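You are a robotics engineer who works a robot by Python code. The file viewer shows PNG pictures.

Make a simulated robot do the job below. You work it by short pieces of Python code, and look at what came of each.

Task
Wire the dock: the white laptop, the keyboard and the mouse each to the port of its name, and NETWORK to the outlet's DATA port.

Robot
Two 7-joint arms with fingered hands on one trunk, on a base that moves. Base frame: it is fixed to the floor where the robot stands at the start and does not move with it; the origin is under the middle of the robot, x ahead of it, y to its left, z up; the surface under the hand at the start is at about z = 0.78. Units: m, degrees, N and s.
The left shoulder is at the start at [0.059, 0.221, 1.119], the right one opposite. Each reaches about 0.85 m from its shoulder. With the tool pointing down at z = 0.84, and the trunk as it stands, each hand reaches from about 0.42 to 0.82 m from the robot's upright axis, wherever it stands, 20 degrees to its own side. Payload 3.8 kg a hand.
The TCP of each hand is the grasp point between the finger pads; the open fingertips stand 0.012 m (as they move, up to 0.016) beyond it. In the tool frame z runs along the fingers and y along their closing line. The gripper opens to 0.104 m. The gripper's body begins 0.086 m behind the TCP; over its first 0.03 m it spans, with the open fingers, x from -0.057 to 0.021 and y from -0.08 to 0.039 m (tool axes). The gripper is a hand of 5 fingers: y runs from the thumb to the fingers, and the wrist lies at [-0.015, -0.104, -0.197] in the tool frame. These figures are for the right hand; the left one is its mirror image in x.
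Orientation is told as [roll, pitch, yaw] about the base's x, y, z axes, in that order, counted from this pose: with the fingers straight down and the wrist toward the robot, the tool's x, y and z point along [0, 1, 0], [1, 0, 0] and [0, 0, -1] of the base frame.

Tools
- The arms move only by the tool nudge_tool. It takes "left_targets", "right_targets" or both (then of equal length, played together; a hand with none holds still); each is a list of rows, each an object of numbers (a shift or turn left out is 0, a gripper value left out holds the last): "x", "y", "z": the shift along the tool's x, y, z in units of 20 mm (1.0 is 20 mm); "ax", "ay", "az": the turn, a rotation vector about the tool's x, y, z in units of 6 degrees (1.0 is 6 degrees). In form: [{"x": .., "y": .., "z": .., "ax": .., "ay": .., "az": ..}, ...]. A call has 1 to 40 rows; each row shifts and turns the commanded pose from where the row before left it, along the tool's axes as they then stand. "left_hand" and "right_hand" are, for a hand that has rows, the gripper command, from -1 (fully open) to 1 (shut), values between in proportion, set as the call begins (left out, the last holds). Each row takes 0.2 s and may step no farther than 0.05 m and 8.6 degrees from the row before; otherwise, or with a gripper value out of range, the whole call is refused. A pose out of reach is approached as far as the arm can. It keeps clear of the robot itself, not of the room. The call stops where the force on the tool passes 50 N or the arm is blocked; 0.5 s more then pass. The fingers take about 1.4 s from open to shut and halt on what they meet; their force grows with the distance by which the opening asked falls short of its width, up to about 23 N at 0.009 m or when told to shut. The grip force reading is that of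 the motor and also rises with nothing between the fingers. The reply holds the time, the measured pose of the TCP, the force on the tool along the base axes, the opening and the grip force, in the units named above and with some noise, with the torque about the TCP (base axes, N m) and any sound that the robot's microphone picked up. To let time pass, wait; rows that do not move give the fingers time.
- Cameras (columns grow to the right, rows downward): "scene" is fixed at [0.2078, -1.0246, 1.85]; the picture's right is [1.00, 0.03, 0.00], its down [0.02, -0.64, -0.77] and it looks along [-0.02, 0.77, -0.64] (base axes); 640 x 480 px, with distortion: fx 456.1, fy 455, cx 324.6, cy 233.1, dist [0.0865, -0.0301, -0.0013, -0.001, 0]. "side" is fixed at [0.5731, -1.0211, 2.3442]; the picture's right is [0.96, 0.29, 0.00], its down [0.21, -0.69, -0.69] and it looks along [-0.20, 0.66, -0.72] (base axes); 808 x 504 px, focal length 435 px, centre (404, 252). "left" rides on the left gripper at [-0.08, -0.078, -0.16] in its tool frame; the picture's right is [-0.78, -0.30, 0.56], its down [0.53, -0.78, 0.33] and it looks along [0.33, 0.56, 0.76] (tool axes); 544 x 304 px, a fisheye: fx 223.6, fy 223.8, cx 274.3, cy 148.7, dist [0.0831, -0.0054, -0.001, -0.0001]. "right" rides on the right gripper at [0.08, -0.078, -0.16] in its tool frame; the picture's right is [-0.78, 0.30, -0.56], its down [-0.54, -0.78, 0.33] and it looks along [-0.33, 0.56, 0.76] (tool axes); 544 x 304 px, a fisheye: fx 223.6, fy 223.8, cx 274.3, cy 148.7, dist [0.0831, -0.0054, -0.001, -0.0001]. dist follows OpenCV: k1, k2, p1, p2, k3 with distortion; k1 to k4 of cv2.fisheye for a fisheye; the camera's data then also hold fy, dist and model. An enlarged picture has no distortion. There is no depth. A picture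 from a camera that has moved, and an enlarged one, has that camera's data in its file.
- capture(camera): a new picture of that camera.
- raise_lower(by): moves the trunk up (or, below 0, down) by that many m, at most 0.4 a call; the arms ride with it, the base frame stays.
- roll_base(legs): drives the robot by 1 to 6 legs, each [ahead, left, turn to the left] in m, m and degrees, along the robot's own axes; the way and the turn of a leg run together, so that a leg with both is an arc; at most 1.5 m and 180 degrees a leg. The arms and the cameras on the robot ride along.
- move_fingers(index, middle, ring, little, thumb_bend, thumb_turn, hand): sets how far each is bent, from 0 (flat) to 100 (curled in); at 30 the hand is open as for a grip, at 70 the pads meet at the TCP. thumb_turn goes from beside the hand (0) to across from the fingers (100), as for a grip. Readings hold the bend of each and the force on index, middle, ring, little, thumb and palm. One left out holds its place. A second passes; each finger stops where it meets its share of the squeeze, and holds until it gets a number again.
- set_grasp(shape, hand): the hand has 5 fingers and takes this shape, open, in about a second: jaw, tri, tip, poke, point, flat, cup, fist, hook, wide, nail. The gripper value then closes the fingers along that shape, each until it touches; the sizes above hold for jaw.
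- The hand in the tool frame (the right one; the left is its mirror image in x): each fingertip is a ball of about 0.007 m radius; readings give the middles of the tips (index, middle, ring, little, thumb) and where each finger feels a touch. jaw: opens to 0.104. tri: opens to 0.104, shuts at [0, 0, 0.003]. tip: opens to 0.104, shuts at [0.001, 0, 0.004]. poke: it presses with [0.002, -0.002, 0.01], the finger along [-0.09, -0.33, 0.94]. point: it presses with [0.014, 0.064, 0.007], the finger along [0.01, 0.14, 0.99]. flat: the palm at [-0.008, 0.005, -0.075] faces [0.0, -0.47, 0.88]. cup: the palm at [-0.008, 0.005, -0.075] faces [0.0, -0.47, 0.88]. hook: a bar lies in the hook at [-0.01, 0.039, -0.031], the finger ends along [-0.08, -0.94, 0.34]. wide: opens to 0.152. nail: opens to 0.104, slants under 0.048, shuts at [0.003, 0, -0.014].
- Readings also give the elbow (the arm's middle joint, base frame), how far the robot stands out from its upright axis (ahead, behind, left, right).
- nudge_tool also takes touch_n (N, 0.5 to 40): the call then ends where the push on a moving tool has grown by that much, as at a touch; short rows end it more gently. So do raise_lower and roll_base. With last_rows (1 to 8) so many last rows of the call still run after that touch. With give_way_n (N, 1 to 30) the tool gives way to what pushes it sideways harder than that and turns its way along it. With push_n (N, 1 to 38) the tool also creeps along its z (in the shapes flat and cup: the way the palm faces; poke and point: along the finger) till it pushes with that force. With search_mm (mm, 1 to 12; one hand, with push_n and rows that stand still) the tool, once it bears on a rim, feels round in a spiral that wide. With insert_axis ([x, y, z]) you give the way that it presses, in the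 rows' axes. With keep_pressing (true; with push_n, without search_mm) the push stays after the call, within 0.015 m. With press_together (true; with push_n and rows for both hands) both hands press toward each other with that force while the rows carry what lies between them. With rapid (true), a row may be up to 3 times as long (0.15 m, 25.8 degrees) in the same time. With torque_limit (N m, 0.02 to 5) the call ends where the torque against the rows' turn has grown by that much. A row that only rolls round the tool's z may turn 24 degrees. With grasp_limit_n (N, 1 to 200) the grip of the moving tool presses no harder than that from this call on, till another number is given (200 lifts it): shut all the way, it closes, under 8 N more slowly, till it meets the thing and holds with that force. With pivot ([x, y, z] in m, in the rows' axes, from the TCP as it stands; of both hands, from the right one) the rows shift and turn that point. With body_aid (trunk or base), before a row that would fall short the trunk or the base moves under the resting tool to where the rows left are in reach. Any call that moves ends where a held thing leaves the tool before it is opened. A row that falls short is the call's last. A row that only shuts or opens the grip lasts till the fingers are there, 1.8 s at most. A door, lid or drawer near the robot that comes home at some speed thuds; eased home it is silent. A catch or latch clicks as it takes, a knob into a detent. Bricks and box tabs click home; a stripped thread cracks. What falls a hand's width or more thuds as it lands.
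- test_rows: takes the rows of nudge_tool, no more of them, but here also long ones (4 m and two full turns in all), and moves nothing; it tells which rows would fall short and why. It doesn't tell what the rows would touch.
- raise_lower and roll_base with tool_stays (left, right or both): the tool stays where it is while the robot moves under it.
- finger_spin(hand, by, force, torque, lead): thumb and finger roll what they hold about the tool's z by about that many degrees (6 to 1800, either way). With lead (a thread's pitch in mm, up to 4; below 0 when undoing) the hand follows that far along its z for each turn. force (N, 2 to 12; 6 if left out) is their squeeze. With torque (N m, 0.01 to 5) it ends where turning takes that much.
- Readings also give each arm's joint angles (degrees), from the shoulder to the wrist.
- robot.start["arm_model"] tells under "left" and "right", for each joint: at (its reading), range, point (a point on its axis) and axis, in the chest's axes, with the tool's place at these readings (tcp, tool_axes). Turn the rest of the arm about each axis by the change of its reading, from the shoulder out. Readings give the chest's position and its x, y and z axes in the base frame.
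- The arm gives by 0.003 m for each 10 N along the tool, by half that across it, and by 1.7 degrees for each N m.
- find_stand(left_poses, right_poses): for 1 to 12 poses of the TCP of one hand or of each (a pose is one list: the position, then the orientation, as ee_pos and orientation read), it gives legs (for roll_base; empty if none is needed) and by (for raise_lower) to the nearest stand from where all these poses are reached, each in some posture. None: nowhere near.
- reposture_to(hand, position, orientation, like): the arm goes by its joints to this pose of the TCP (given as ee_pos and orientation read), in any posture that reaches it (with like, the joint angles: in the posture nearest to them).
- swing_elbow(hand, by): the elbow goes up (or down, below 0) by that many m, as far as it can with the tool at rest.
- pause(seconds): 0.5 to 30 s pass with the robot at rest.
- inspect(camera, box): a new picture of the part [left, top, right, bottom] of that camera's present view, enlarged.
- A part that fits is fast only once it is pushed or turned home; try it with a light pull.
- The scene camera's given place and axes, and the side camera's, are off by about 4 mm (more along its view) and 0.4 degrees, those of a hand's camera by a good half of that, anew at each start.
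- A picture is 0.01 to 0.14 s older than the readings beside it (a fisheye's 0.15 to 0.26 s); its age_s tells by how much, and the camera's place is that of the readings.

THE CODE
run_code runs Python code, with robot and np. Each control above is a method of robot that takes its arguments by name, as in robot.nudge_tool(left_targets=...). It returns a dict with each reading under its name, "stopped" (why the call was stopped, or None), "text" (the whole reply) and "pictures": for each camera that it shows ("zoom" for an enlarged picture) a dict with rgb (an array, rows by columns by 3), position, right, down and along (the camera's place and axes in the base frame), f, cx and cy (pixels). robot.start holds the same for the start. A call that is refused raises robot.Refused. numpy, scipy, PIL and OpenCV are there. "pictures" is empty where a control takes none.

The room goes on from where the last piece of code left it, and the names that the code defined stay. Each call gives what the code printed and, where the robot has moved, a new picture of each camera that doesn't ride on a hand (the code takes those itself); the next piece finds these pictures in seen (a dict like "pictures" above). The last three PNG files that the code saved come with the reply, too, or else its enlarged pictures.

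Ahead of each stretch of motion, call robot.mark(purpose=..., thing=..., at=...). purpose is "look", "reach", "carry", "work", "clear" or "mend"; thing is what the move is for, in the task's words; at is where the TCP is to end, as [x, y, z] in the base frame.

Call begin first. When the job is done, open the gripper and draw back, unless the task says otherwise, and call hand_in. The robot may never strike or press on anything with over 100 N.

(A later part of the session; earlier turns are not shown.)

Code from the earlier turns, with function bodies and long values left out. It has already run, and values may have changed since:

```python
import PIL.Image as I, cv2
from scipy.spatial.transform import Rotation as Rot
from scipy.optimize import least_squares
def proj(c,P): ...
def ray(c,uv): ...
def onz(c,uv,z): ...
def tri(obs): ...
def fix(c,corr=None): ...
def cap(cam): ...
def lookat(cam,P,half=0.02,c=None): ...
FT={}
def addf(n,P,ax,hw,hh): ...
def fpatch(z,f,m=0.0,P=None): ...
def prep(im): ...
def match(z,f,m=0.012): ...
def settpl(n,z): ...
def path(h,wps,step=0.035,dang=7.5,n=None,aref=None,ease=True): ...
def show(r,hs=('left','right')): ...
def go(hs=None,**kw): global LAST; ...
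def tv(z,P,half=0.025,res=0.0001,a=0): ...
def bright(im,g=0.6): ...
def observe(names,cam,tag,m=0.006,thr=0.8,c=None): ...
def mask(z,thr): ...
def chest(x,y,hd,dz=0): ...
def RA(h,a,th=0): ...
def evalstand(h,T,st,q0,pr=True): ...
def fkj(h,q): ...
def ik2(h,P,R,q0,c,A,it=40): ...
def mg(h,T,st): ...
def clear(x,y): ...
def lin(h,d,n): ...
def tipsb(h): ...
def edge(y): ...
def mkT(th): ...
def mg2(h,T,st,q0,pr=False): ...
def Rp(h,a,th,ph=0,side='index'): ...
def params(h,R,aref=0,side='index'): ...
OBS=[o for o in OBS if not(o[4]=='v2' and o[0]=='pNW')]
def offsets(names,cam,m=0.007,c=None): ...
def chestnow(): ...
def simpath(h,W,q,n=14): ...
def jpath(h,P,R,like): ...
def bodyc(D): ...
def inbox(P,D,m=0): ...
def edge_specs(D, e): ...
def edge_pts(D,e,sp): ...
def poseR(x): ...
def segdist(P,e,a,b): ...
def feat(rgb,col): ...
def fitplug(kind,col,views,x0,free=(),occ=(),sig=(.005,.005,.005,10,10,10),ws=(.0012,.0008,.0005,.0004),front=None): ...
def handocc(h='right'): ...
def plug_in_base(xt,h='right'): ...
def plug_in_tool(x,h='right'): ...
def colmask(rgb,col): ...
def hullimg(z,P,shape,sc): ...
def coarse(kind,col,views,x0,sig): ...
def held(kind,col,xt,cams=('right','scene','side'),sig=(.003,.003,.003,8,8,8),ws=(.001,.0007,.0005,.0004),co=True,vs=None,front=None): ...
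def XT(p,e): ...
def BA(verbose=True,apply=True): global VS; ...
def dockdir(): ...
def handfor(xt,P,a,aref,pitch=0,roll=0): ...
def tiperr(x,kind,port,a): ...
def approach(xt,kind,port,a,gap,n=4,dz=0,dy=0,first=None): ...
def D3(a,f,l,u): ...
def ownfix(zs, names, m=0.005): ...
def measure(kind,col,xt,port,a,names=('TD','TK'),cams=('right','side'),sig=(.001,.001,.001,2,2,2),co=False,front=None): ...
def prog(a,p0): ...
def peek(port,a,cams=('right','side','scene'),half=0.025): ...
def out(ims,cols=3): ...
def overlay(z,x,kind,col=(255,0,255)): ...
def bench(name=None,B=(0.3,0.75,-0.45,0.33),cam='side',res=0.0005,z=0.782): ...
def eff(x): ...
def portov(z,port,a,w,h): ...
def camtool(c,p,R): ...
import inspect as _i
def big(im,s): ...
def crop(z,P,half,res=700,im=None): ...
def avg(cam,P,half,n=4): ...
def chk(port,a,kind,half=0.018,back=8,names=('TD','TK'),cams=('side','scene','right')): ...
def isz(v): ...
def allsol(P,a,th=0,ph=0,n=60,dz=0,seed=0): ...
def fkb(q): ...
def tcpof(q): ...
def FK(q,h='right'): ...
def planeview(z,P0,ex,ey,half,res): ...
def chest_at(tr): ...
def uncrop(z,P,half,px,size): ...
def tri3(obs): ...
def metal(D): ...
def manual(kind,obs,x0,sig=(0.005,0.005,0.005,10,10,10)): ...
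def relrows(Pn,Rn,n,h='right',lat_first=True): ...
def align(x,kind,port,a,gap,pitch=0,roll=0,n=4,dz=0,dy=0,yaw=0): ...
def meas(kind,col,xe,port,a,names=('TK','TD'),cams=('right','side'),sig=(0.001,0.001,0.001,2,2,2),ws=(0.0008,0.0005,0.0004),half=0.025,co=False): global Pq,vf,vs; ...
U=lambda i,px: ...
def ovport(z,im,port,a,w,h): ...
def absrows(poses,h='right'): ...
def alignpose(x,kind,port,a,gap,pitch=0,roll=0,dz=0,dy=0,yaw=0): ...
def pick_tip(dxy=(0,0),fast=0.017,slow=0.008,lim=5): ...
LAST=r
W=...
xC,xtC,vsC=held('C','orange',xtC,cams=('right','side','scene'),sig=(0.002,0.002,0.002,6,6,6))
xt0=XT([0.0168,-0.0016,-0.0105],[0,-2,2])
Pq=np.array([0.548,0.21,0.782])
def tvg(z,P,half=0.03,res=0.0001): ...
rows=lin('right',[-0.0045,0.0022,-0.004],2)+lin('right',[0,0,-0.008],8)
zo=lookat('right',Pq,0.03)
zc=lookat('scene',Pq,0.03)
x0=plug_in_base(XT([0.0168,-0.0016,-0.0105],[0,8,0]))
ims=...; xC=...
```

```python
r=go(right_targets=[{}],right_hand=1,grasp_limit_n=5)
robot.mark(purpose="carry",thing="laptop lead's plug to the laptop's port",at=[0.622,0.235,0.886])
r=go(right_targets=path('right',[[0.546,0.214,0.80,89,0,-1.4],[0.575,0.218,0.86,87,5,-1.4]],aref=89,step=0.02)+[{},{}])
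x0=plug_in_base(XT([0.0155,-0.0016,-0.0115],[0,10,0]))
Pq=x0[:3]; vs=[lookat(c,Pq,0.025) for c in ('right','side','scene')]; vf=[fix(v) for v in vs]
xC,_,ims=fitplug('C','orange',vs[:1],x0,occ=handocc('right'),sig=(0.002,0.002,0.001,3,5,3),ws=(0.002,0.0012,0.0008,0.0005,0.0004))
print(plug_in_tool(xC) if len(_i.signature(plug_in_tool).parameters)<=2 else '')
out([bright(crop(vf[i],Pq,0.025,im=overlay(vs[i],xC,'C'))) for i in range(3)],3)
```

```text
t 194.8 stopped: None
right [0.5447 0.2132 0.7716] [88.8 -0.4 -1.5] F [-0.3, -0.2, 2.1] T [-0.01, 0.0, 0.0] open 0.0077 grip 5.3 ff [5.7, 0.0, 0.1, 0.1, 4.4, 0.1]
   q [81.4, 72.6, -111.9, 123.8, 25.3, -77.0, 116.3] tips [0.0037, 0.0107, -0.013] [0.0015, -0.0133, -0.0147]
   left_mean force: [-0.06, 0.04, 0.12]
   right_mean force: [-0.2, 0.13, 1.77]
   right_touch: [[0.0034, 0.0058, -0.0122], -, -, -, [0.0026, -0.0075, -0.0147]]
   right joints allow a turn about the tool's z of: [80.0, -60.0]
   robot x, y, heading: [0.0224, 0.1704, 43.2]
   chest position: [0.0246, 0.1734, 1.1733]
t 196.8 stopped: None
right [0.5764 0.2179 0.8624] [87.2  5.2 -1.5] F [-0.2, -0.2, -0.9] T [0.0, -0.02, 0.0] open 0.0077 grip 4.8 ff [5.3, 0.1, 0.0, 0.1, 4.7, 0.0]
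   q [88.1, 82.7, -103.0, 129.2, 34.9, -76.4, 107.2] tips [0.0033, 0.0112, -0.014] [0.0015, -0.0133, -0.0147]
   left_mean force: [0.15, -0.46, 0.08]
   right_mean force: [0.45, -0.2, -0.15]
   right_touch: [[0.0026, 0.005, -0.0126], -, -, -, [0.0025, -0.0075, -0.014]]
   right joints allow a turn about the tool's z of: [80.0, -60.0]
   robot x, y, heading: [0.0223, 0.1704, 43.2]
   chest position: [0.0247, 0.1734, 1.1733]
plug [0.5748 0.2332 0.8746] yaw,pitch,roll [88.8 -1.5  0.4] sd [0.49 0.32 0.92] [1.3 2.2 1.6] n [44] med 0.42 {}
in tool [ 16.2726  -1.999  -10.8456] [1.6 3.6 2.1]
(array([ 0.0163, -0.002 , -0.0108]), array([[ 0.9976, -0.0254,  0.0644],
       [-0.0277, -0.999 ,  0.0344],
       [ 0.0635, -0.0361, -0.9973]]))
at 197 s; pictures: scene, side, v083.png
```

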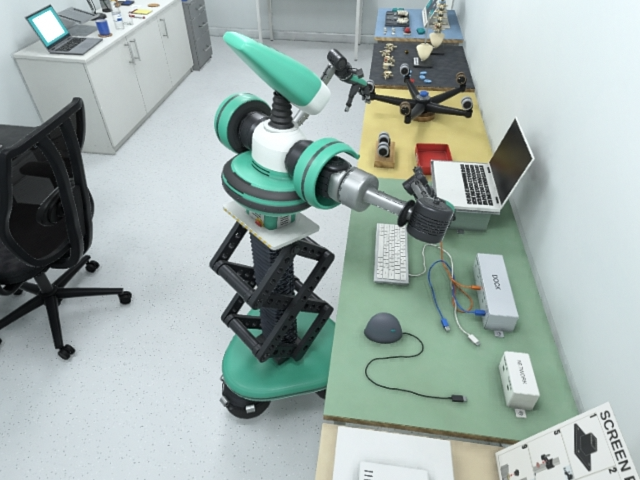

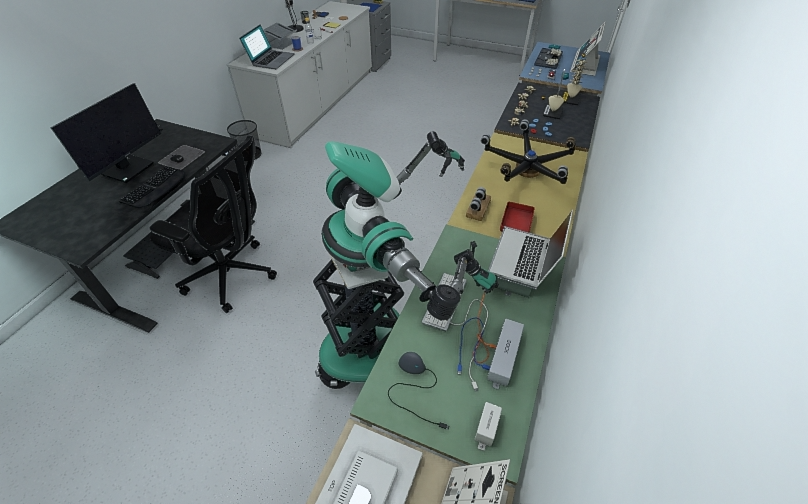

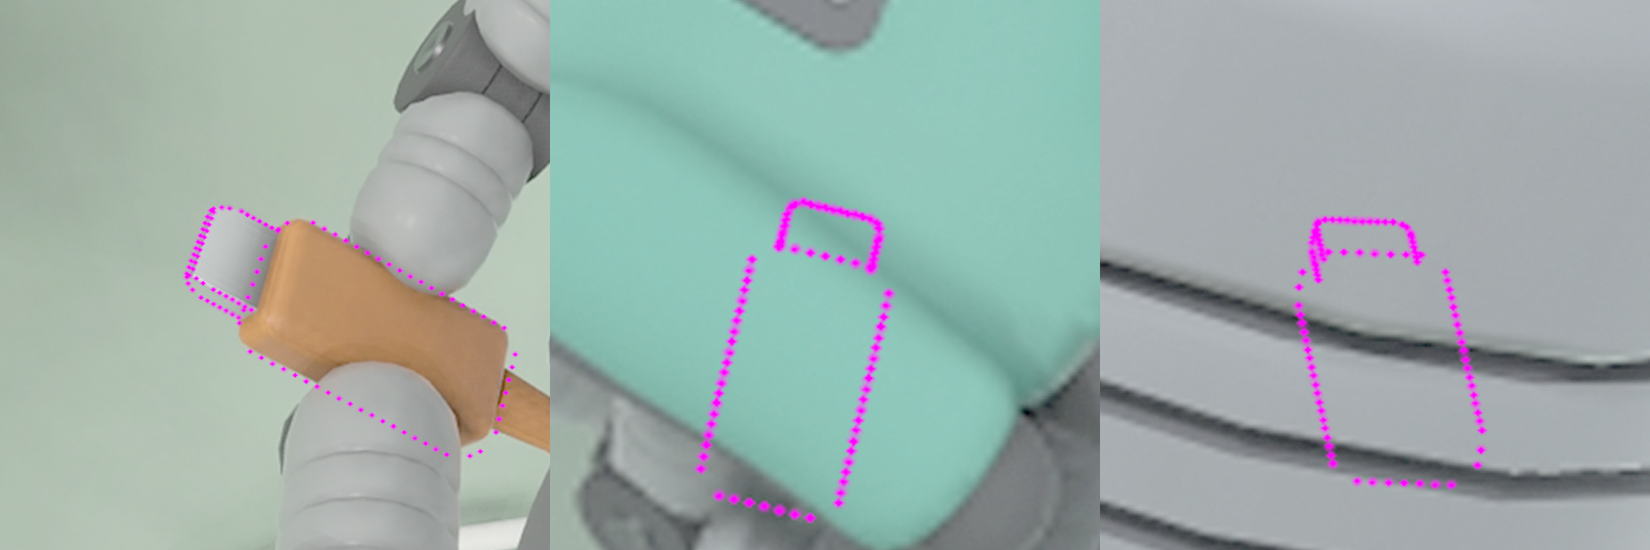

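```python
pLP=FT['pLP']['P']
cl=cap('left'); print(np.round(cl['position'],3))
zl_=lookat('left',Pq,0.03); zp=lookat('scene',pLP,0.03); zp2=lookat('side',pLP,0.03); zo2=lookat('right',pLP,0.06)
ims=[cl['rgb'],cap('right')['rgb']]
for z in (zl_,zp,zp2,zo2):
    if z is not None: ims.append(bright(z['rgb']))
out(ims,3)
print({k:(v if not isinstance(v,np.ndarray) or v.size<10 else v.shape) for k,v in FT['lapk'].items()})
print({k:(v if not isinstance(v,np.ndarray) or v.size<10 else v.shape) for k,v in FT['pLP'].items()})
print([ (o[0],o[1],o[2]) if isinstance(o,tuple) else o for o in (OBS if isinstance(OBS,list) else list(OBS.keys())) if 'pLP' in str(o)[:60] or 'lapk' in str(o)[:60]][:12])
```

```text
[0.3   0.603 1.234]
{'P': array([0.6937, 0.3053, 0.9057]), 'ax': (array([ 0., -1.,  0.]), array([-1.,  0.,  0.])), 'hw': 0.014, 'hh': 0.014, 'tpl': (187, 187), 'img': (187, 187, 3)}
{'P': array([0.6258, 0.2736, 0.8979]), 'ax': (array([ 0.9954, -0.0958,  0.    ]), array([-0., -0., -1.])), 'hw': 0.008, 'hh': 0.0035, 'tpl': (47, 107), 'img': (47, 107, 3)}
[('pLP', {'position': array([ 0.2078, -1.0246,  1.85  ]), 'right': array([0.9997, 0.0264, 0.    ]), 'down': array([ 0.0168, -0.6364, -0.7712]), 'along': array([-0.0204,  0.7709, -0.6366]), 'f': 7142.2, 'cx': -1671.1, 'cy': 646.3, 'age_s': 0.052, 'cam': 'scene'}, array([319.8493, 245.239 ])), ('lapk', {'position': array([ 0.2078, -1.0246,  1.85  ]), 'right': array([0.9997, 0.0264, 0.    ]), 'down': array([ 0.0168, -0.6364, -0.7712]), 'along': array([-0.0204,  0.7709, -0.6366]), 'f': 7142.2, 'cx': -1954.0, 'cy': 754.5, 'age_s': 0.052, 'cam': 'scene'}, array([318.0699, 245.9354])), ('pLP', {'position': array([ 0.5731, -1.0211,  2.3442]), 'right': array([0.9572, 0.2894, 0.    ]), 'down': array([ 0.2095, -0.6931, -0.6897]), 'along':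 array([-0.1996,  0.6602, -0.7241]), 'f': 6957.9, 'cx': -1148.0, 'cy': -132.0, 'age_s': 0.056, 'cam': 'side'}, array([398.3054, 247.4015])), ('lapk', {'position': array([ 0.5731, -1.0211,  2.3442]), 'right': array([0.9572, 0.2894, 0.    ]), 'down': array([ 0.2095, -0.6931, -0.6897]), 'along': array([-0.1996,  0.6602, -0.7241]), 'f': 6957.9, 'cx': -1412.0, 'cy': -84.0, 'age_s': 0.056, 'cam': 'side'}, array([406.2579, 245.6076])), ('pLP', {'position': array([0.4983, 0.1265, 1.1959]), 'right': array([-0.2959, -0.7766, -0.5561]), 'down': array([-0.7776,  0.534 , -0.332 ]), 'along': array([ 0.5548,  0.3342, -0.7619]), 'f': 2029.4, 'cx': 209.9, 'cy': -201.1, 'age_s': 0.24, 'cam': 'left'}, array([274.7617, 266.6429])), ('lapk', {'position': array([0.4983, 0.1265, 1.1959]), 'right': array([-0.2959, -0.7766, -0.5561]), 'down': array([-0.7776,  0.534 , -0.332 ]), 'along': array([ 0.5548,  0.3342, -0.7619]), 'f': 2029.4, 'cx': 467.9, 'cy': 58.0, 'age_s': 0.24, 'cam': 'left'}, array([270.2774, 274.9104])), ('pLP', {'position': array([ 0.2801, -0.1767,  1.0176]), 'right': array([0.7647, 0.3182, 0.5603]), 'down': array([ 0.5606, -0.7572, -0.3352]), 'along': array([ 0.3177,  0.5704, -0.7574]), 'f': 2029.4, 'cx': -1219.6, 'cy': 732.9, 'age_s': 0.245, 'cam': 'right'}, array([275.2471, 260.5227])), ('pLP', {'position': array([ 0.2855, -0.1781,  0.9577]), 'right': array([0.7685, 0.3113, 0.5591]), 'down': array([ 0.5579, -0.7539, -0.347 ]), 'along': array([ 0.3135,  0.5786, -0.753 ]), 'f': 2029.4, 'cx': -1523.9, 'cy': 909.0, 'age_s': 0.233, 'cam': 'right'}, array([271.1215, 279.1013]))]
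at 197 s; pictures: v084.png
```

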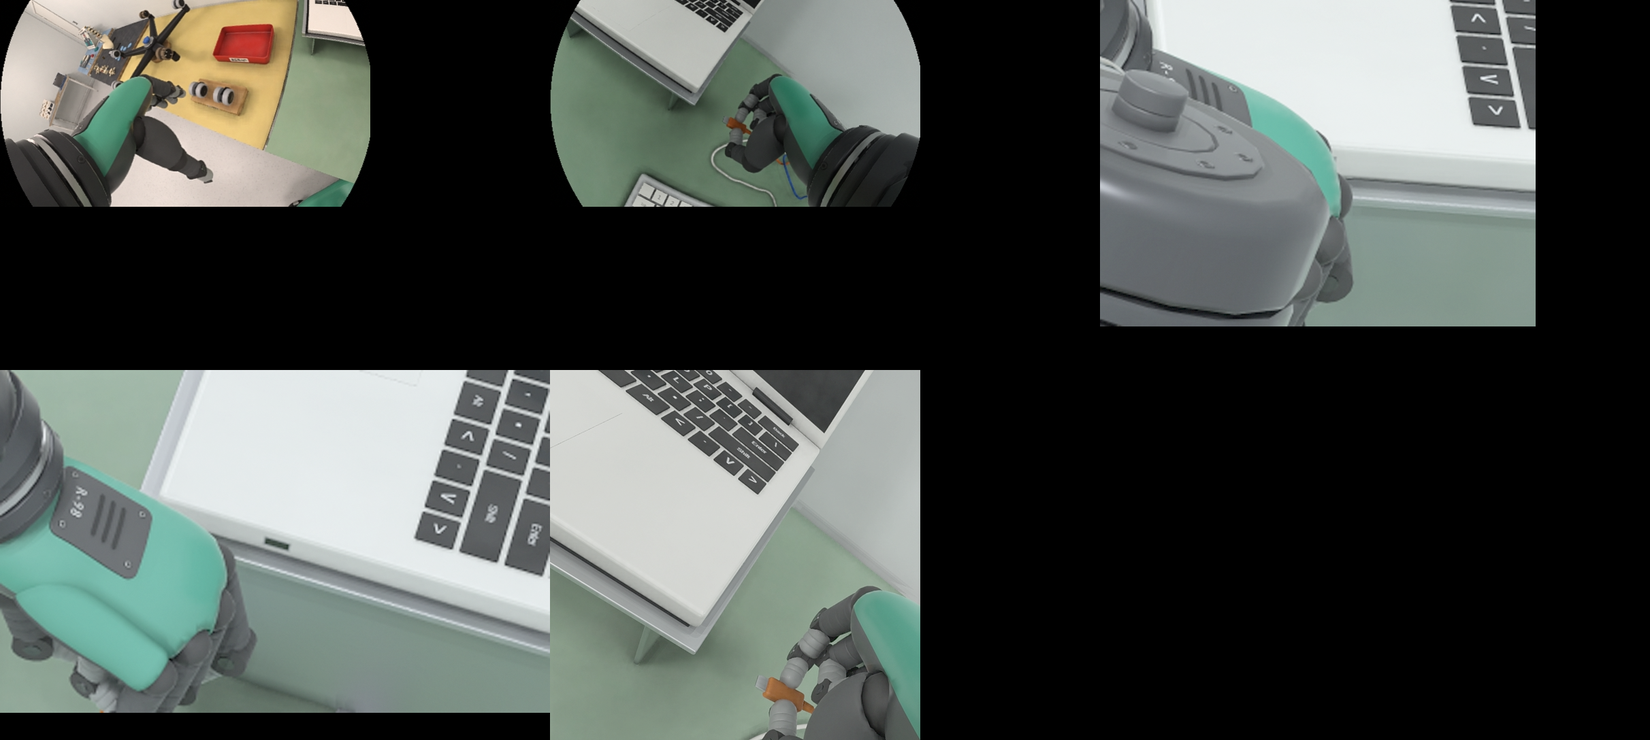

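```python
def segd(p,q,a,b):
    ts=np.linspace(0,1,60); Ps=a+np.outer(ts,b-a); d=(q-p)/np.linalg.norm(q-p); V_=Ps-p; Pp=V_-np.outer(V_@d,d); i=np.argmin(np.linalg.norm(Pp,axis=1)); return round(float(np.linalg.norm(Pp[i])),3),round(float(ts[i]),2)
cS=np.array([0.2078,-1.0246,1.85]); q=np.array(LAST['right_joint angles']); c_,A_=chestnow()
P,Rm,pts=FK(q); print('now',np.round(pts[3],3),np.round(pts[5],3),segd(cS,Pq,pts[1],pts[3]),segd(cS,Pq,pts[3],pts[5]),'port',segd(cS,pLP,pts[3],pts[5]))
def ikfix(P,R,q0,j,val):
    def res(x):
        qq=q0.copy(); idx=[i for i in range(7) if i!=j]; qq[idx]=x; qq[j]=val; Pp,Rr,_=FK(qq)
        return np.r_[(Pp-P)*100,Rot.from_matrix(Rr@R.T).as_rotvec()*10]
    s=least_squares(res,np.delete(q0,j)); qq=np.insert(s.x,j,val); return qq,s.cost
Pf=np.array([0.622,0.238,0.885])
for th in (4,):
    qq=q.copy()
    for j3 in (-103,-110,-120,-130,-140):
        qq,cst=ikfix(Pf,Rp('right',84.5,th,0),qq,2,j3); P,Rm,pts=FK(qq); tg=np.array([0.623,0.245,0.898])
        print(j3,np.round(qq),round(cst,5),np.round(pts[3],2),segd(cS,tg,pts[1],pts[3]),segd(cS,tg,pts[3],pts[5]))
    qq=q.copy()
    for j3 in (-90,-70,-50,-30,-10):
        qq,cst=ikfix(Pf,Rp('right',84.5,th,0),qq,2,j3); P,Rm,pts=FK(qq)
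        print(j3,np.round(qq),round(cst,5),np.round(pts[3],2),segd(cS,tg,pts[1],pts[3]),segd(cS,tg,pts[3],pts[5]))
```

```text
now [ 0.447 -0.125  1.152] [0.465 0.189 1.055] (0.023, 1.0) (0.023, 0.0) port (0.062, 0.0)
-103 [  95.   76. -103.  118.   44.  -78.  102.] 0.0 [ 0.46 -0.1   1.16] (0.044, 1.0) (0.044, 0.0)
-110 [ 101.   76. -110.  118.   45.  -77.  103.] 0.0 [ 0.47 -0.09  1.17] (0.044, 1.0) (0.044, 0.0)
-120 [ 110.   75. -120.  118.   46.  -75.  104.] 0.0 [ 0.47 -0.09  1.18] (0.045, 1.0) (0.045, 0.0)
-130 [ 119.   73. -130.  118.   47.  -73.  106.] 0.0 [ 0.47 -0.09  1.19] (0.051, 1.0) (0.051, 0.0)
-140 [ 128.   70. -140.  118.   49.  -70.  109.] 0.0 [ 0.47 -0.08  1.21] (0.064, 1.0) (0.064, 0.0)
-90 [ 83.  77. -90. 118.  43. -79. 100.] 0.0 [ 0.46 -0.1   1.15] (0.049, 1.0) (0.049, 0.0)
-70 [ 64.  76. -70. 118.  40. -82.  97.] 0.0 [ 0.46 -0.1   1.12] (0.061, 1.0) (0.057, 0.14)
-50 [ 46.  73. -50. 118.  37. -85.  93.] 0.0 [ 0.45 -0.1   1.1 ] (0.081, 1.0) (0.066, 0.25)
-30 [ 30.  66. -30. 118.  32. -90.  86.] 0.0 [ 0.44 -0.1   1.06] (0.116, 1.0) (0.08, 0.41)
-10 [ 18.  48. -10. 118.  18. -97.  70.] 0.0 [ 0.4  -0.07  0.98] (0.189, 0.98) (0.103, 0.59)
at 197 s; pictures: none, as the robot has not moved
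```

```python
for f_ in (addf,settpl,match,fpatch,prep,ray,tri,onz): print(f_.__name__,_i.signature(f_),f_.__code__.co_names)
Pk=np.array([0.64,0.325,0.906])
zk_s=avg('side',Pk,0.05,2); zk_c=avg('scene',Pk,0.05,2); zk_o=lookat('right',Pk,0.08)
out([tvg(z,Pk,0.07,0.00022) for z in (zk_s,zk_c,zk_o)],3)
```

```text
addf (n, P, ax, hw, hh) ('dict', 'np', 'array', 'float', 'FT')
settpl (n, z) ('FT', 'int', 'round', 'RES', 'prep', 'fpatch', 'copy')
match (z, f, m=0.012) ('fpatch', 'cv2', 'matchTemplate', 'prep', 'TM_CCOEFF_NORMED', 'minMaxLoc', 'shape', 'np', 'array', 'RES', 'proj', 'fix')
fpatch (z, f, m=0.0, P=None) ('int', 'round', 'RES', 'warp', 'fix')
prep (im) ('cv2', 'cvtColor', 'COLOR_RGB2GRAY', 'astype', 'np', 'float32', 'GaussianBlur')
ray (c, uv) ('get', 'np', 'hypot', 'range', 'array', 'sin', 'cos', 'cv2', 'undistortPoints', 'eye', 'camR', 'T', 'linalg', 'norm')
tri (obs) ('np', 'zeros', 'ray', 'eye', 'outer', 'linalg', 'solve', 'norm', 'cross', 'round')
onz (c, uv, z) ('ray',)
at 197 s; pictures: v085.png
```

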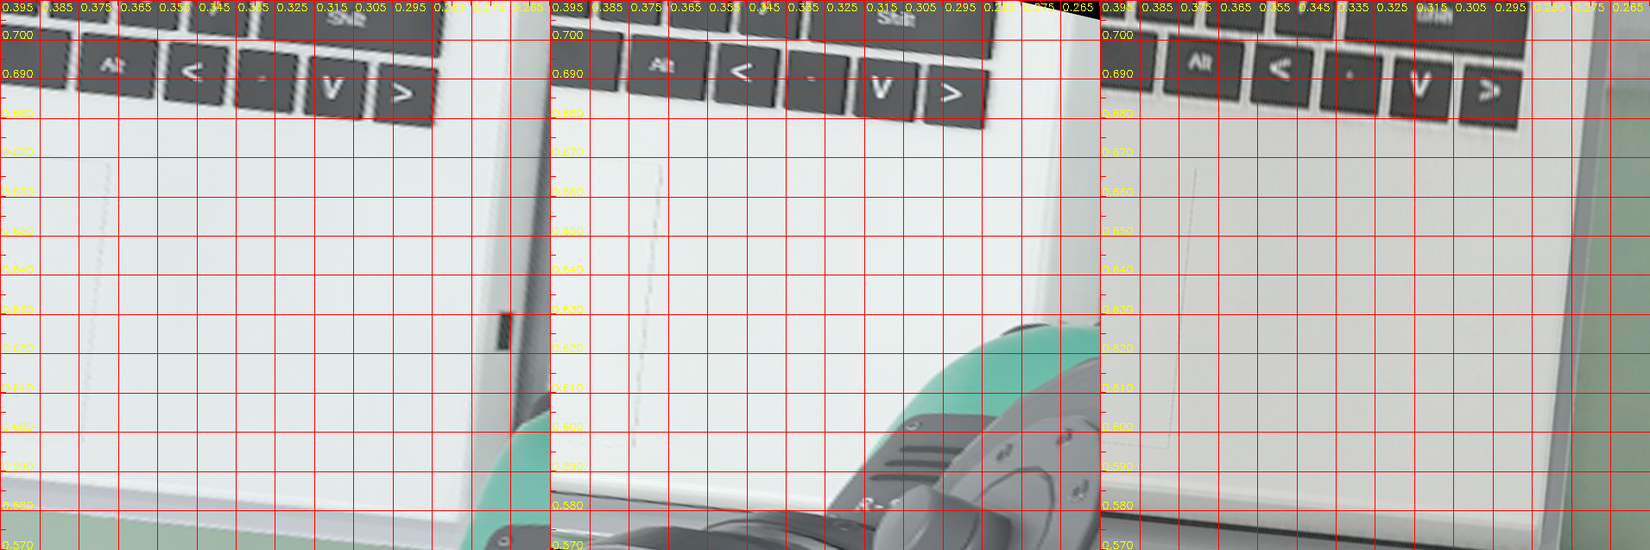

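```python
Pk2=np.array([0.725,0.345,0.906])
ks_=[avg('side',Pk2,0.055,2),avg('scene',Pk2,0.055,2),lookat('right',Pk2,0.07)]
out([tvg(z,Pk2,0.07,0.00022) for z in ks_],3)
```

```text
Traceback (most recent call last):
  File "code140", line 3, in <module>
    out([tvg(z,Pk2,0.07,0.00022) for z in ks_],3)
         ~~~^^^^^^^^^^^^^^^^^^^^
  File "code134", line 6, in tvg
    im=bright(tv(z,P,half,res)).copy(); n=im.shape[0]
              ~~^^^^^^^^^^^^^^
  File "code16", line 53, in tv
    im=patch(fix(z),P,half,res,ex,ey).copy(); n=im.shape[0]//2
             ~~~^^^
  File "code13", line 4, in fix
    x=(corr or CORR)[c['cam']]; R=camR(c); d=dict(c)
                     ~^^^^^^^
TypeError: 'NoneType' object is not subscriptable
at 197 s; pictures: 1229_zoom.png, 1231_zoom.png, 1233_zoom.png
```

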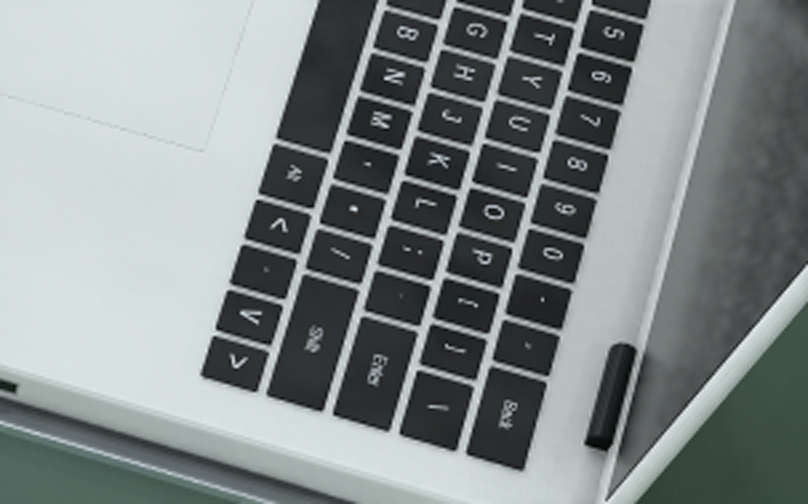

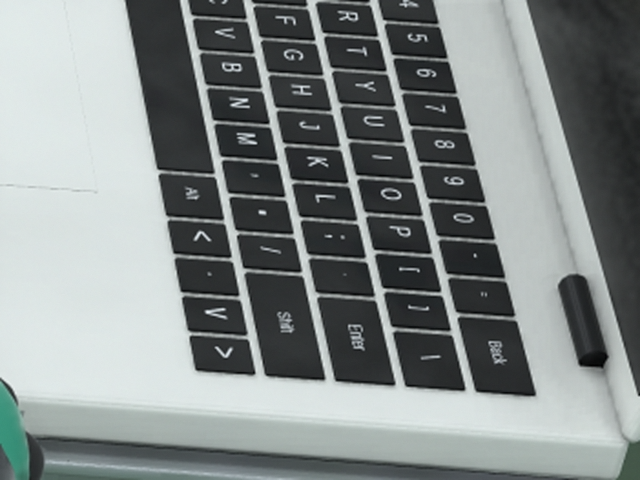

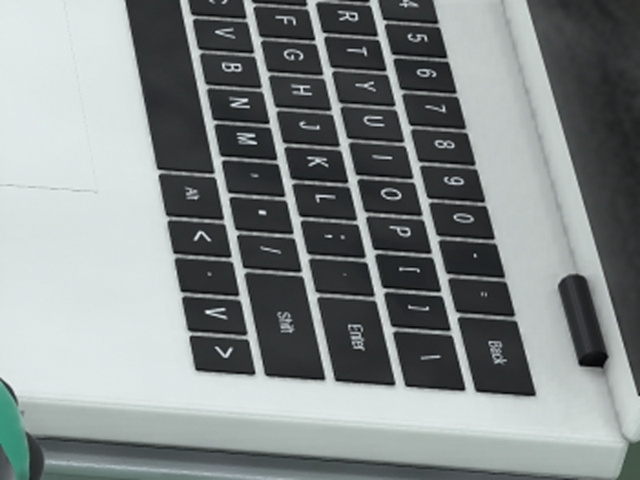

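```python
AXT=(np.array([0,-1.,0]),np.array([-1.,0,0]))
LK=[]
for i,(x_,y_) in enumerate([(0.688,0.297),(0.690,0.33),(0.693,0.362),(0.722,0.30),(0.725,0.335),(0.757,0.292),(0.757,0.32),(0.712,0.385)]):
    n='lk%d'%i; addf(n,[x_,y_,0.9057],AXT,0.011,0.011); settpl(n,ks_[0])
    uv0=np.array(proj(fix(ks_[0]),FT[n]['P'])).ravel()
    m=match(ks_[1],FT[n],0.004)
    P,e=tri3([(fix(ks_[0]),uv0),(fix(ks_[1]),m[0])]); print(n,np.round(P,4),e,round(float(m[1]),2)); LK.append(n)
print(m)
def reg6(zs,names,m=0.006,thr=0.7,apply=(),verbose=True):
    obs=[]
    for z in zs:
        for n in names:
            u,v=np.array(proj(fix(z),FT[n]['P'])).ravel()[:2]; H_,W_=z['rgb'].shape[:2]
            d=np.linalg.norm(FT[n]['P']-np.array(z['position'])); mg_=0.6*FT[n]['hw']/d*z['f']
            if not(mg_<u<W_-mg_ and mg_<v<H_-mg_): continue
            mm=match(z,FT[n],m)
            if mm[1]>thr: obs.append((z,n,np.array(mm[0]),mm[1]))
    def mod(z,x):
        Rr=Rot.from_rotvec(x[3:]).as_matrix(); d=dict(z); d['position']=np.array(z['position'])+x[:3]
        for k in('right','down','along'): d[k]=Rr@np.array(z[k])
        return d
    def res(x):
        o=[]
        for z,n,uv,sc in obs:
            zz=fix(mod(z,x)); d=np.linalg.norm(FT[n]['P']-zz['position'])
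            o+=list((np.array(proj(zz,FT[n]['P'])).ravel()[:2]-uv)*d/z['f']/0.00015)
        return np.r_[o,x[:3]/0.0015,x[3:]/0.005]
    s=least_squares(res,np.zeros(6),x_scale=1e-3,loss='soft_l1')
    if verbose: print('reg',[o[1] for o in obs],'shift',np.round(s.x[:3]*1000,2),'rot',np.round(np.degrees(s.x[3:]),2),'res',np.round(s.fun[:-6]*0.15,2))
    for z in list(zs)+list(apply): z.update(mod(z,s.x))
    return s.x
zo_e=lookat('right',pLP,0.045)
xr=reg6([zk_o],LK,apply=[zo_e])
out([tvg(zk_o,Pk,0.07,0.00022),tvg(zo_e,np.array([0.625,0.275,0.9057]),0.03,0.0001),tvg(zk_s,np.array([0.625,0.275,0.8979]),0.03,0.0001)],3)
```

```text
lk0 [0.6881 0.2976 0.905 ] [0.05, 0.05] 0.96
lk1 [0.6901 0.3307 0.9049] [0.04, 0.04] 0.97
lk2 [0.693  0.3627 0.905 ] [0.01, 0.01] 0.96
lk3 [0.722  0.3005 0.9053] [0.06, 0.06] 0.97
lk4 [0.7251 0.3357 0.905 ] [0.03, 0.03] 0.98
lk5 [0.757  0.2925 0.9052] [0.03, 0.03] 0.97
lk6 [0.7571 0.3207 0.905 ] [0.04, 0.04] 0.97
lk7 [0.712  0.3855 0.9052] [0.02, 0.02] 0.96
(array([243.3247, 156.681 ]), 0.9565358757972717)
reg ['lk0', 'lk1', 'lk2', 'lk3', 'lk4', 'lk5', 'lk6', 'lk7'] shift [ 0.24 -3.93  0.39] rot [0.05 0.1  0.1 ] res [ 0.07  0.07  0.11  0.04 -0.03 -0.05 -0.33 -0.24  0.15  0.11 -0.28 -0.15  0.33  0.27 -0.09 -0.04]
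at 197 s; pictures: v086.png
```

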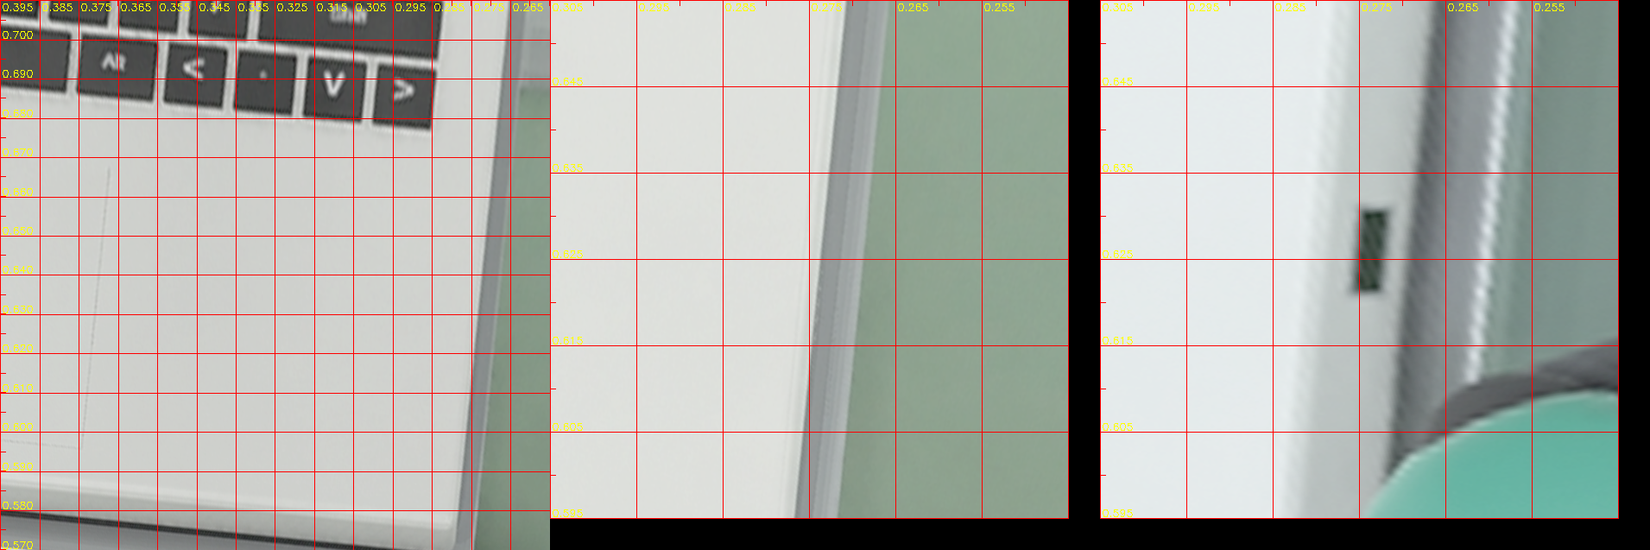

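```python
aL=84.5; offL=np.array([0.0002,-0.0039,0.0004])
xtC=XT([0.016,-0.0018,-0.0112],[1.0,3.6,1.5])
Pf=pLP+D3(aL,-(6.7+10),0,0)-offL
hp=handfor(xtC,Pf,aL,85); print(np.round(hp,4))
W=[[0.605,0.228,0.905,85,hp[4],hp[5]],[hp[0],hp[1]-0.002,0.912,hp[3],hp[4],hp[5]],list(hp)]
r=go(right_targets=path('right',W,aref=87,step=0.02)+[{},{}])
x0=plug_in_base(xtC); x0[:3]+=offL
Pq=x0[:3]; vs=[lookat(c,Pq,0.025) for c in ('right','scene','side')]
zk=lookat('right',np.array([0.68,0.315,0.906]),0.07)
xr=reg6([zk],LK,apply=[vs[0]]); vf=[fix(v) for v in vs]
out([bright(crop(vf[i],Pq,0.03,im=overlay(vs[i],x0,'C'))) for i in range(3)]+[zk['rgb'],bench(B=(0.42,0.70,-0.28,0.28),res=0.0006,cam='scene')],3)
```

```text
[ 0.6244  0.2455  0.8853 83.5017  3.6256 -1.437 ]
t 198.8 stopped: None
right [0.6224 0.2454 0.8832] [83.6  3.5 -1.1] F [1.3, 0.0, -1.2] T [0.01, 0.0, -0.01] open 0.0076 grip 5.5 ff [5.8, 0.0, 0.0, 0.1, 5.0, 0.0]
   q [91.6, 74.2, -100.2, 117.5, 42.6, -79.7, 103.2] tips [0.0033, 0.0112, -0.014] [0.0015, -0.0133, -0.0147]
   left_mean force: [0.19, -0.12, 0.02]
   right_mean force: [0.08, -0.26, -0.31]
   right_touch: [[0.0032, 0.0049, -0.0135], -, -, -, [0.0031, -0.006, -0.0147]]
   right joints allow a turn about the tool's z of: [90.0, -240.0]
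   robot x, y, heading: [0.0223, 0.1705, 43.2]
   chest position: [0.0239, 0.1736, 1.1724]
reg ['lk0', 'lk1', 'lk2', 'lk3', 'lk4', 'lk5', 'lk6', 'lk7'] shift [-0.57 -3.81  0.77] rot [0.22 0.05 0.21] res [ 0.05  0.12  0.11  0.05  0.03 -0.01 -0.53 -0.33  0.13  0.09 -0.29 -0.15  0.33  0.25 -0.14 -0.09]
at 199 s; pictures: scene, side, v087.png
```

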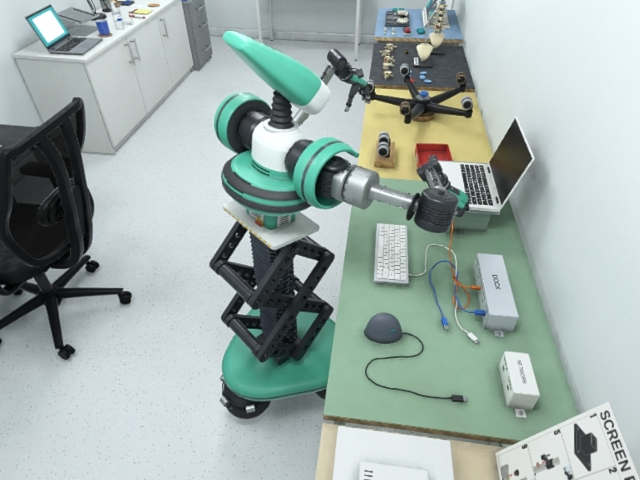

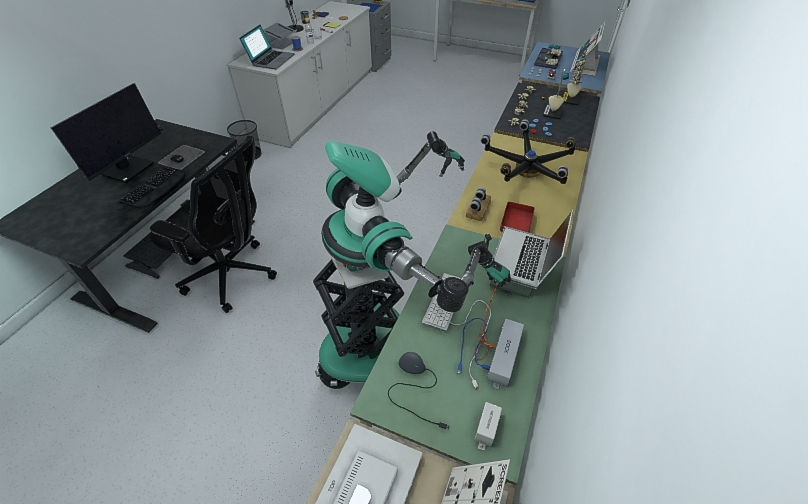

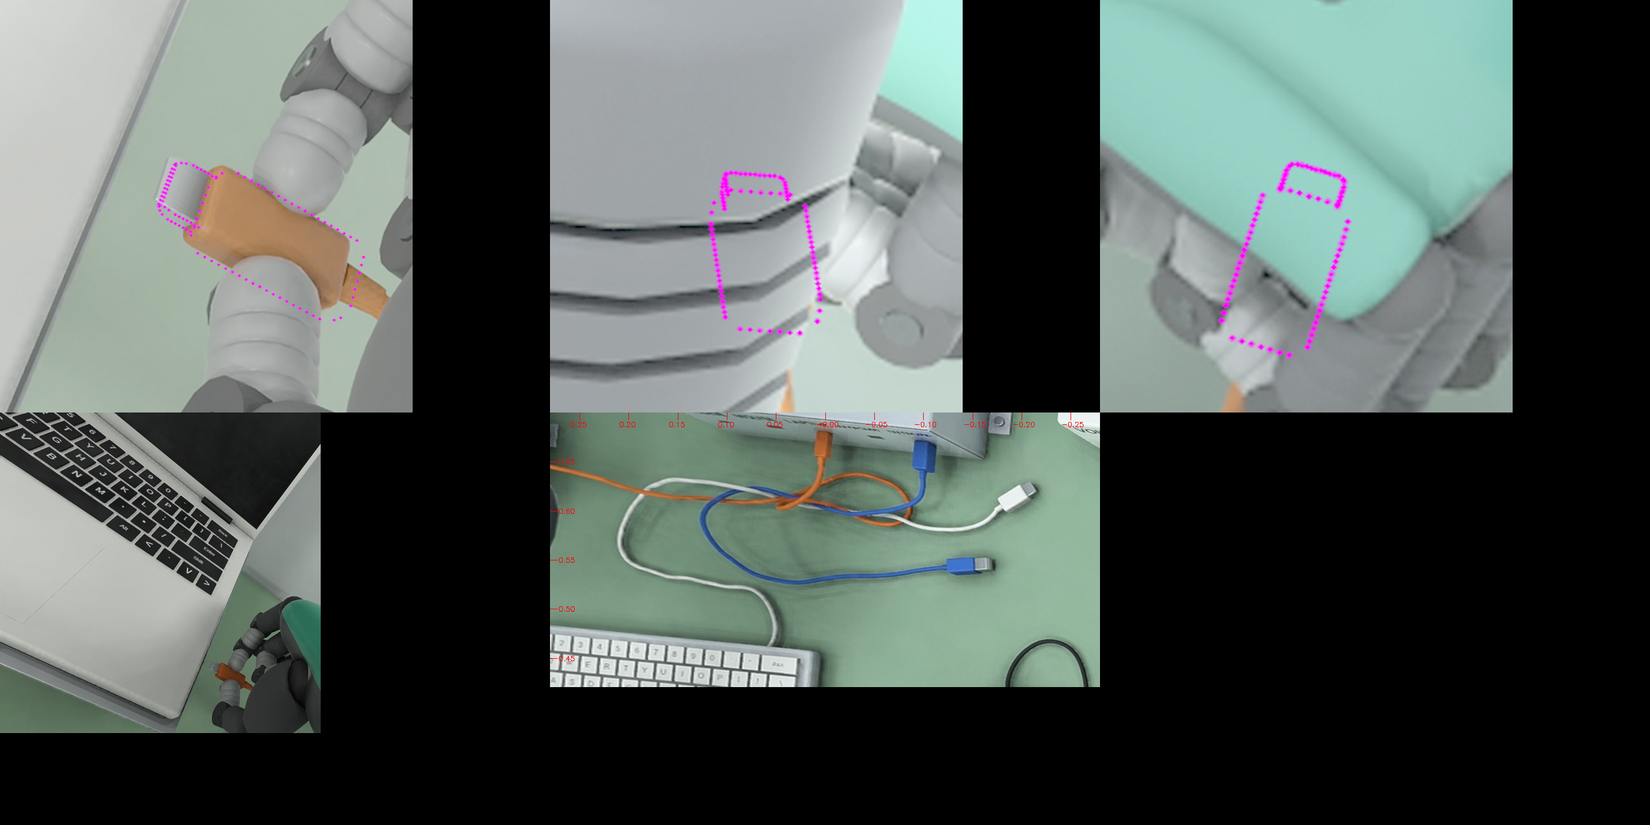

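```python
robot.mark(purpose="look",thing="laptop lead's plug before the laptop's port",at=list(LAST['right_ee_pos']))
r=robot.swing_elbow(hand='right',by=-0.085); LAST=r; show(r,('right',))
def viewsL(Pq,cams=('right','scene')):
    global vs,vf
    vs=[lookat(c,Pq,0.025) for c in cams]
    zk=lookat('right',np.array([0.68,0.315,0.906]),0.07)
    xr=reg6([zk],LK,apply=[vs[0]]); vf=[fix(v) for v in vs]; return xr
xr=viewsL(Pq)
out([bright(crop(vf[i],Pq+D3(aL,-8,0,0),0.025)) for i in range(2)],2)
```

```text
t 200.7 stopped: None
right [0.6229 0.2454 0.8835] [83.6  3.5 -1.1] F [0.4, 0.6, -1.3] T [-0.02, 0.03, 0.0] open 0.0073 grip 5.0 ff [5.4, 0.1, 0.0, 0.0, 4.6, 0.1]
   q [40.8, 68.5, -42.7, 117.7, 33.0, -89.2, 91.0] tips [0.0033, 0.0112, -0.014] [0.0028, -0.0126, -0.0152]
   right_touch: [[0.0031, 0.0054, -0.0123], -, -, -, [0.0031, -0.0072, -0.0154]]
   robot x, y, heading: [0.0224, 0.1705, 43.2]
   chest position: [0.0262, 0.173, 1.1714]
reg ['lk0', 'lk1', 'lk2', 'lk3', 'lk4', 'lk5', 'lk6', 'lk7'] shift [-1.07 -4.06  0.32] rot [0.18 0.12 0.2 ] res [ 0.07  0.13  0.13  0.09 -0.03 -0.05 -0.5  -0.29  0.15  0.12 -0.45 -0.23  0.28  0.25 -0.08 -0.07]
at 201 s; pictures: scene, side, v088.png
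```

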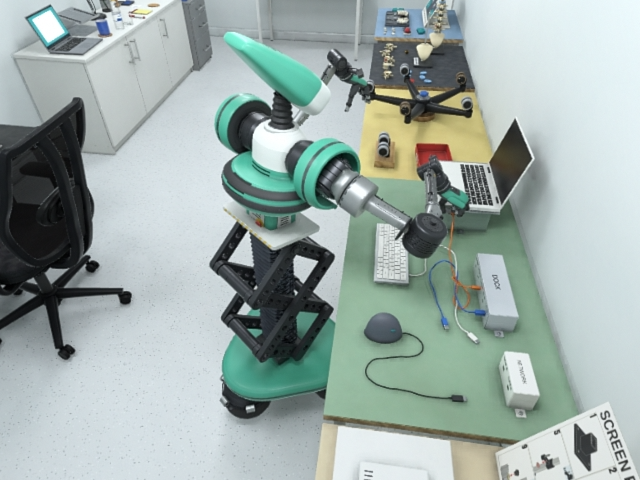

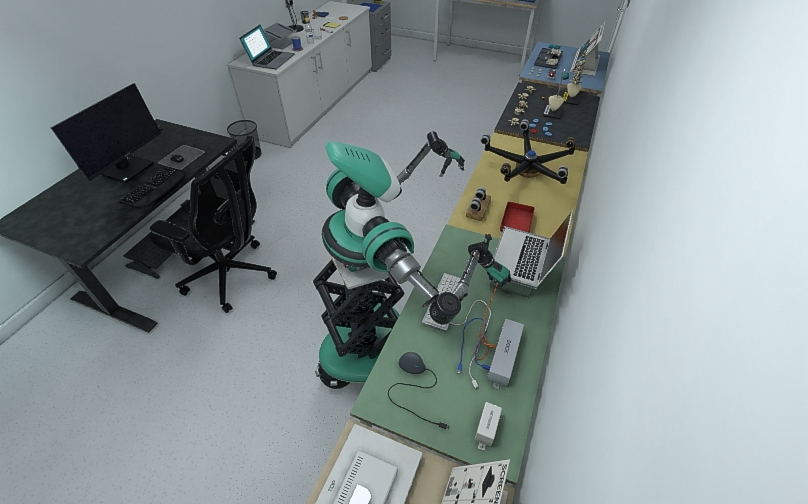

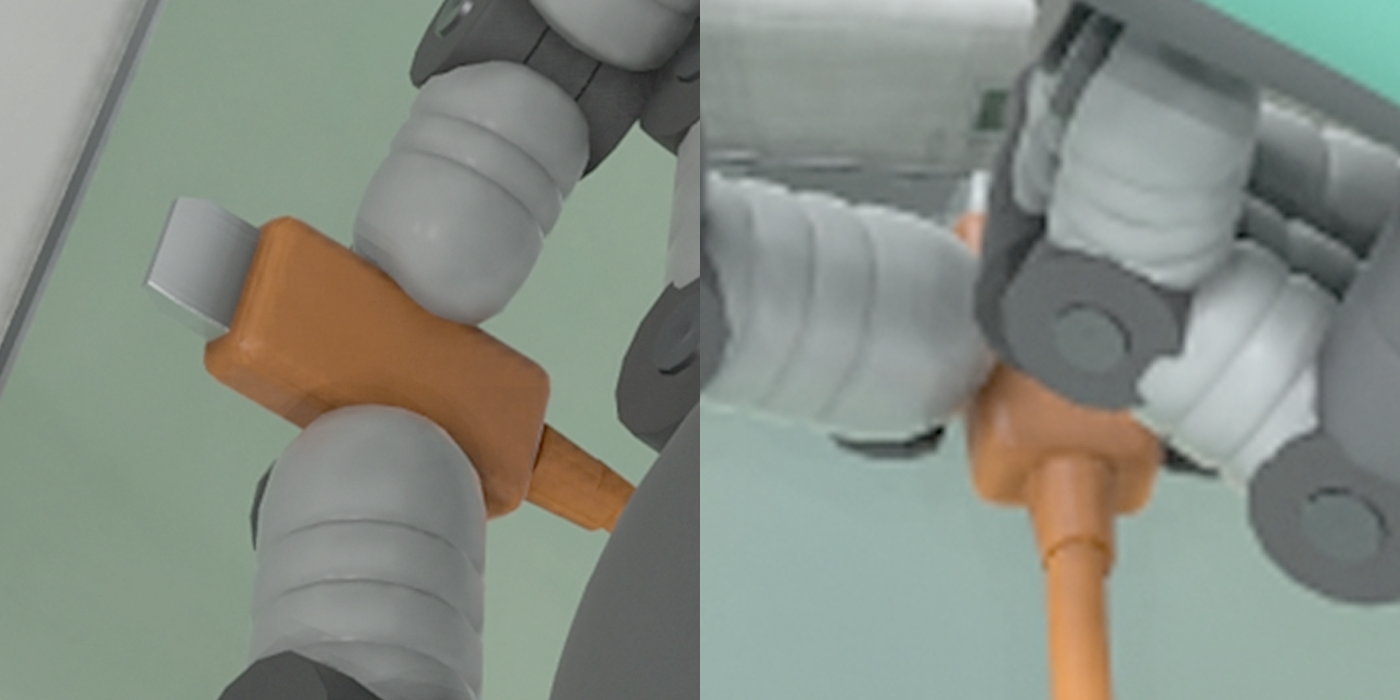

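```python
Pc=Pq+D3(aL,-8,0,0); U=lambda i,px: uncrop(vf[i],Pc,0.025,px,700)
obs=[(vf[0],8,U(0,(146,283))),(vf[0],9,U(0,(180,198))),(vf[0],0,U(0,(228,332))),(vf[1],8,U(1,(275,173))),(vf[1],(-0.0337,0,0),U(1,(378,556))),(vf[1],(-0.0257,0,0),U(1,(363,470)))]
xm=manual('C',obs,x0,sig=(0.005,0.005,0.005,4,8,2))
xC,_,ims=fitplug('C','orange',vs,xm,occ=handocc('right'),sig=(0.001,0.001,0.001,2,2,2),ws=(0.0008,0.0005,0.0004))
tiperr(xm,'C','pLP',aL); tiperr(xC,'C','pLP',aL); plug_in_tool(np.r_[xC[:3]-xr[:3],xC[3:]])
out([bright(crop(vf[i],Pc,0.025,im=ovport(vs[i],overlay(vs[i],xC,'C'),'pLP',aL,9.7,3.8))) for i in range(2)]+[bright(i) for i in ims],2)
```

```text
manual [ 0.6218  0.259   0.8973 84.7671 -1.6878  0.4579] [ 0.  -0.1 -0.  -0.3  0.1  0.1 -0.3  0.  -0.1 -0.3  0.1  0.6]
plug [0.6217 0.259  0.897 ] yaw,pitch,roll [84.6 -3.6  1.8] sd [0.11 0.11 0.21] [0.5 0.8 1.2] n [43, 15] med 0.21 {}
tip: along -8.26  left 2.65  up -0.42 | yaw 0.3 pitch(down+) -1.7 roll 0.5
tip: along -8.28  left 2.67  up -0.48 | yaw 0.1 pitch(down+) -3.6 roll 1.8
in tool [ 18.3023  -1.7998 -12.1026] [ 0.9 -0.1  3. ]
at 201 s; pictures: v089.png
```

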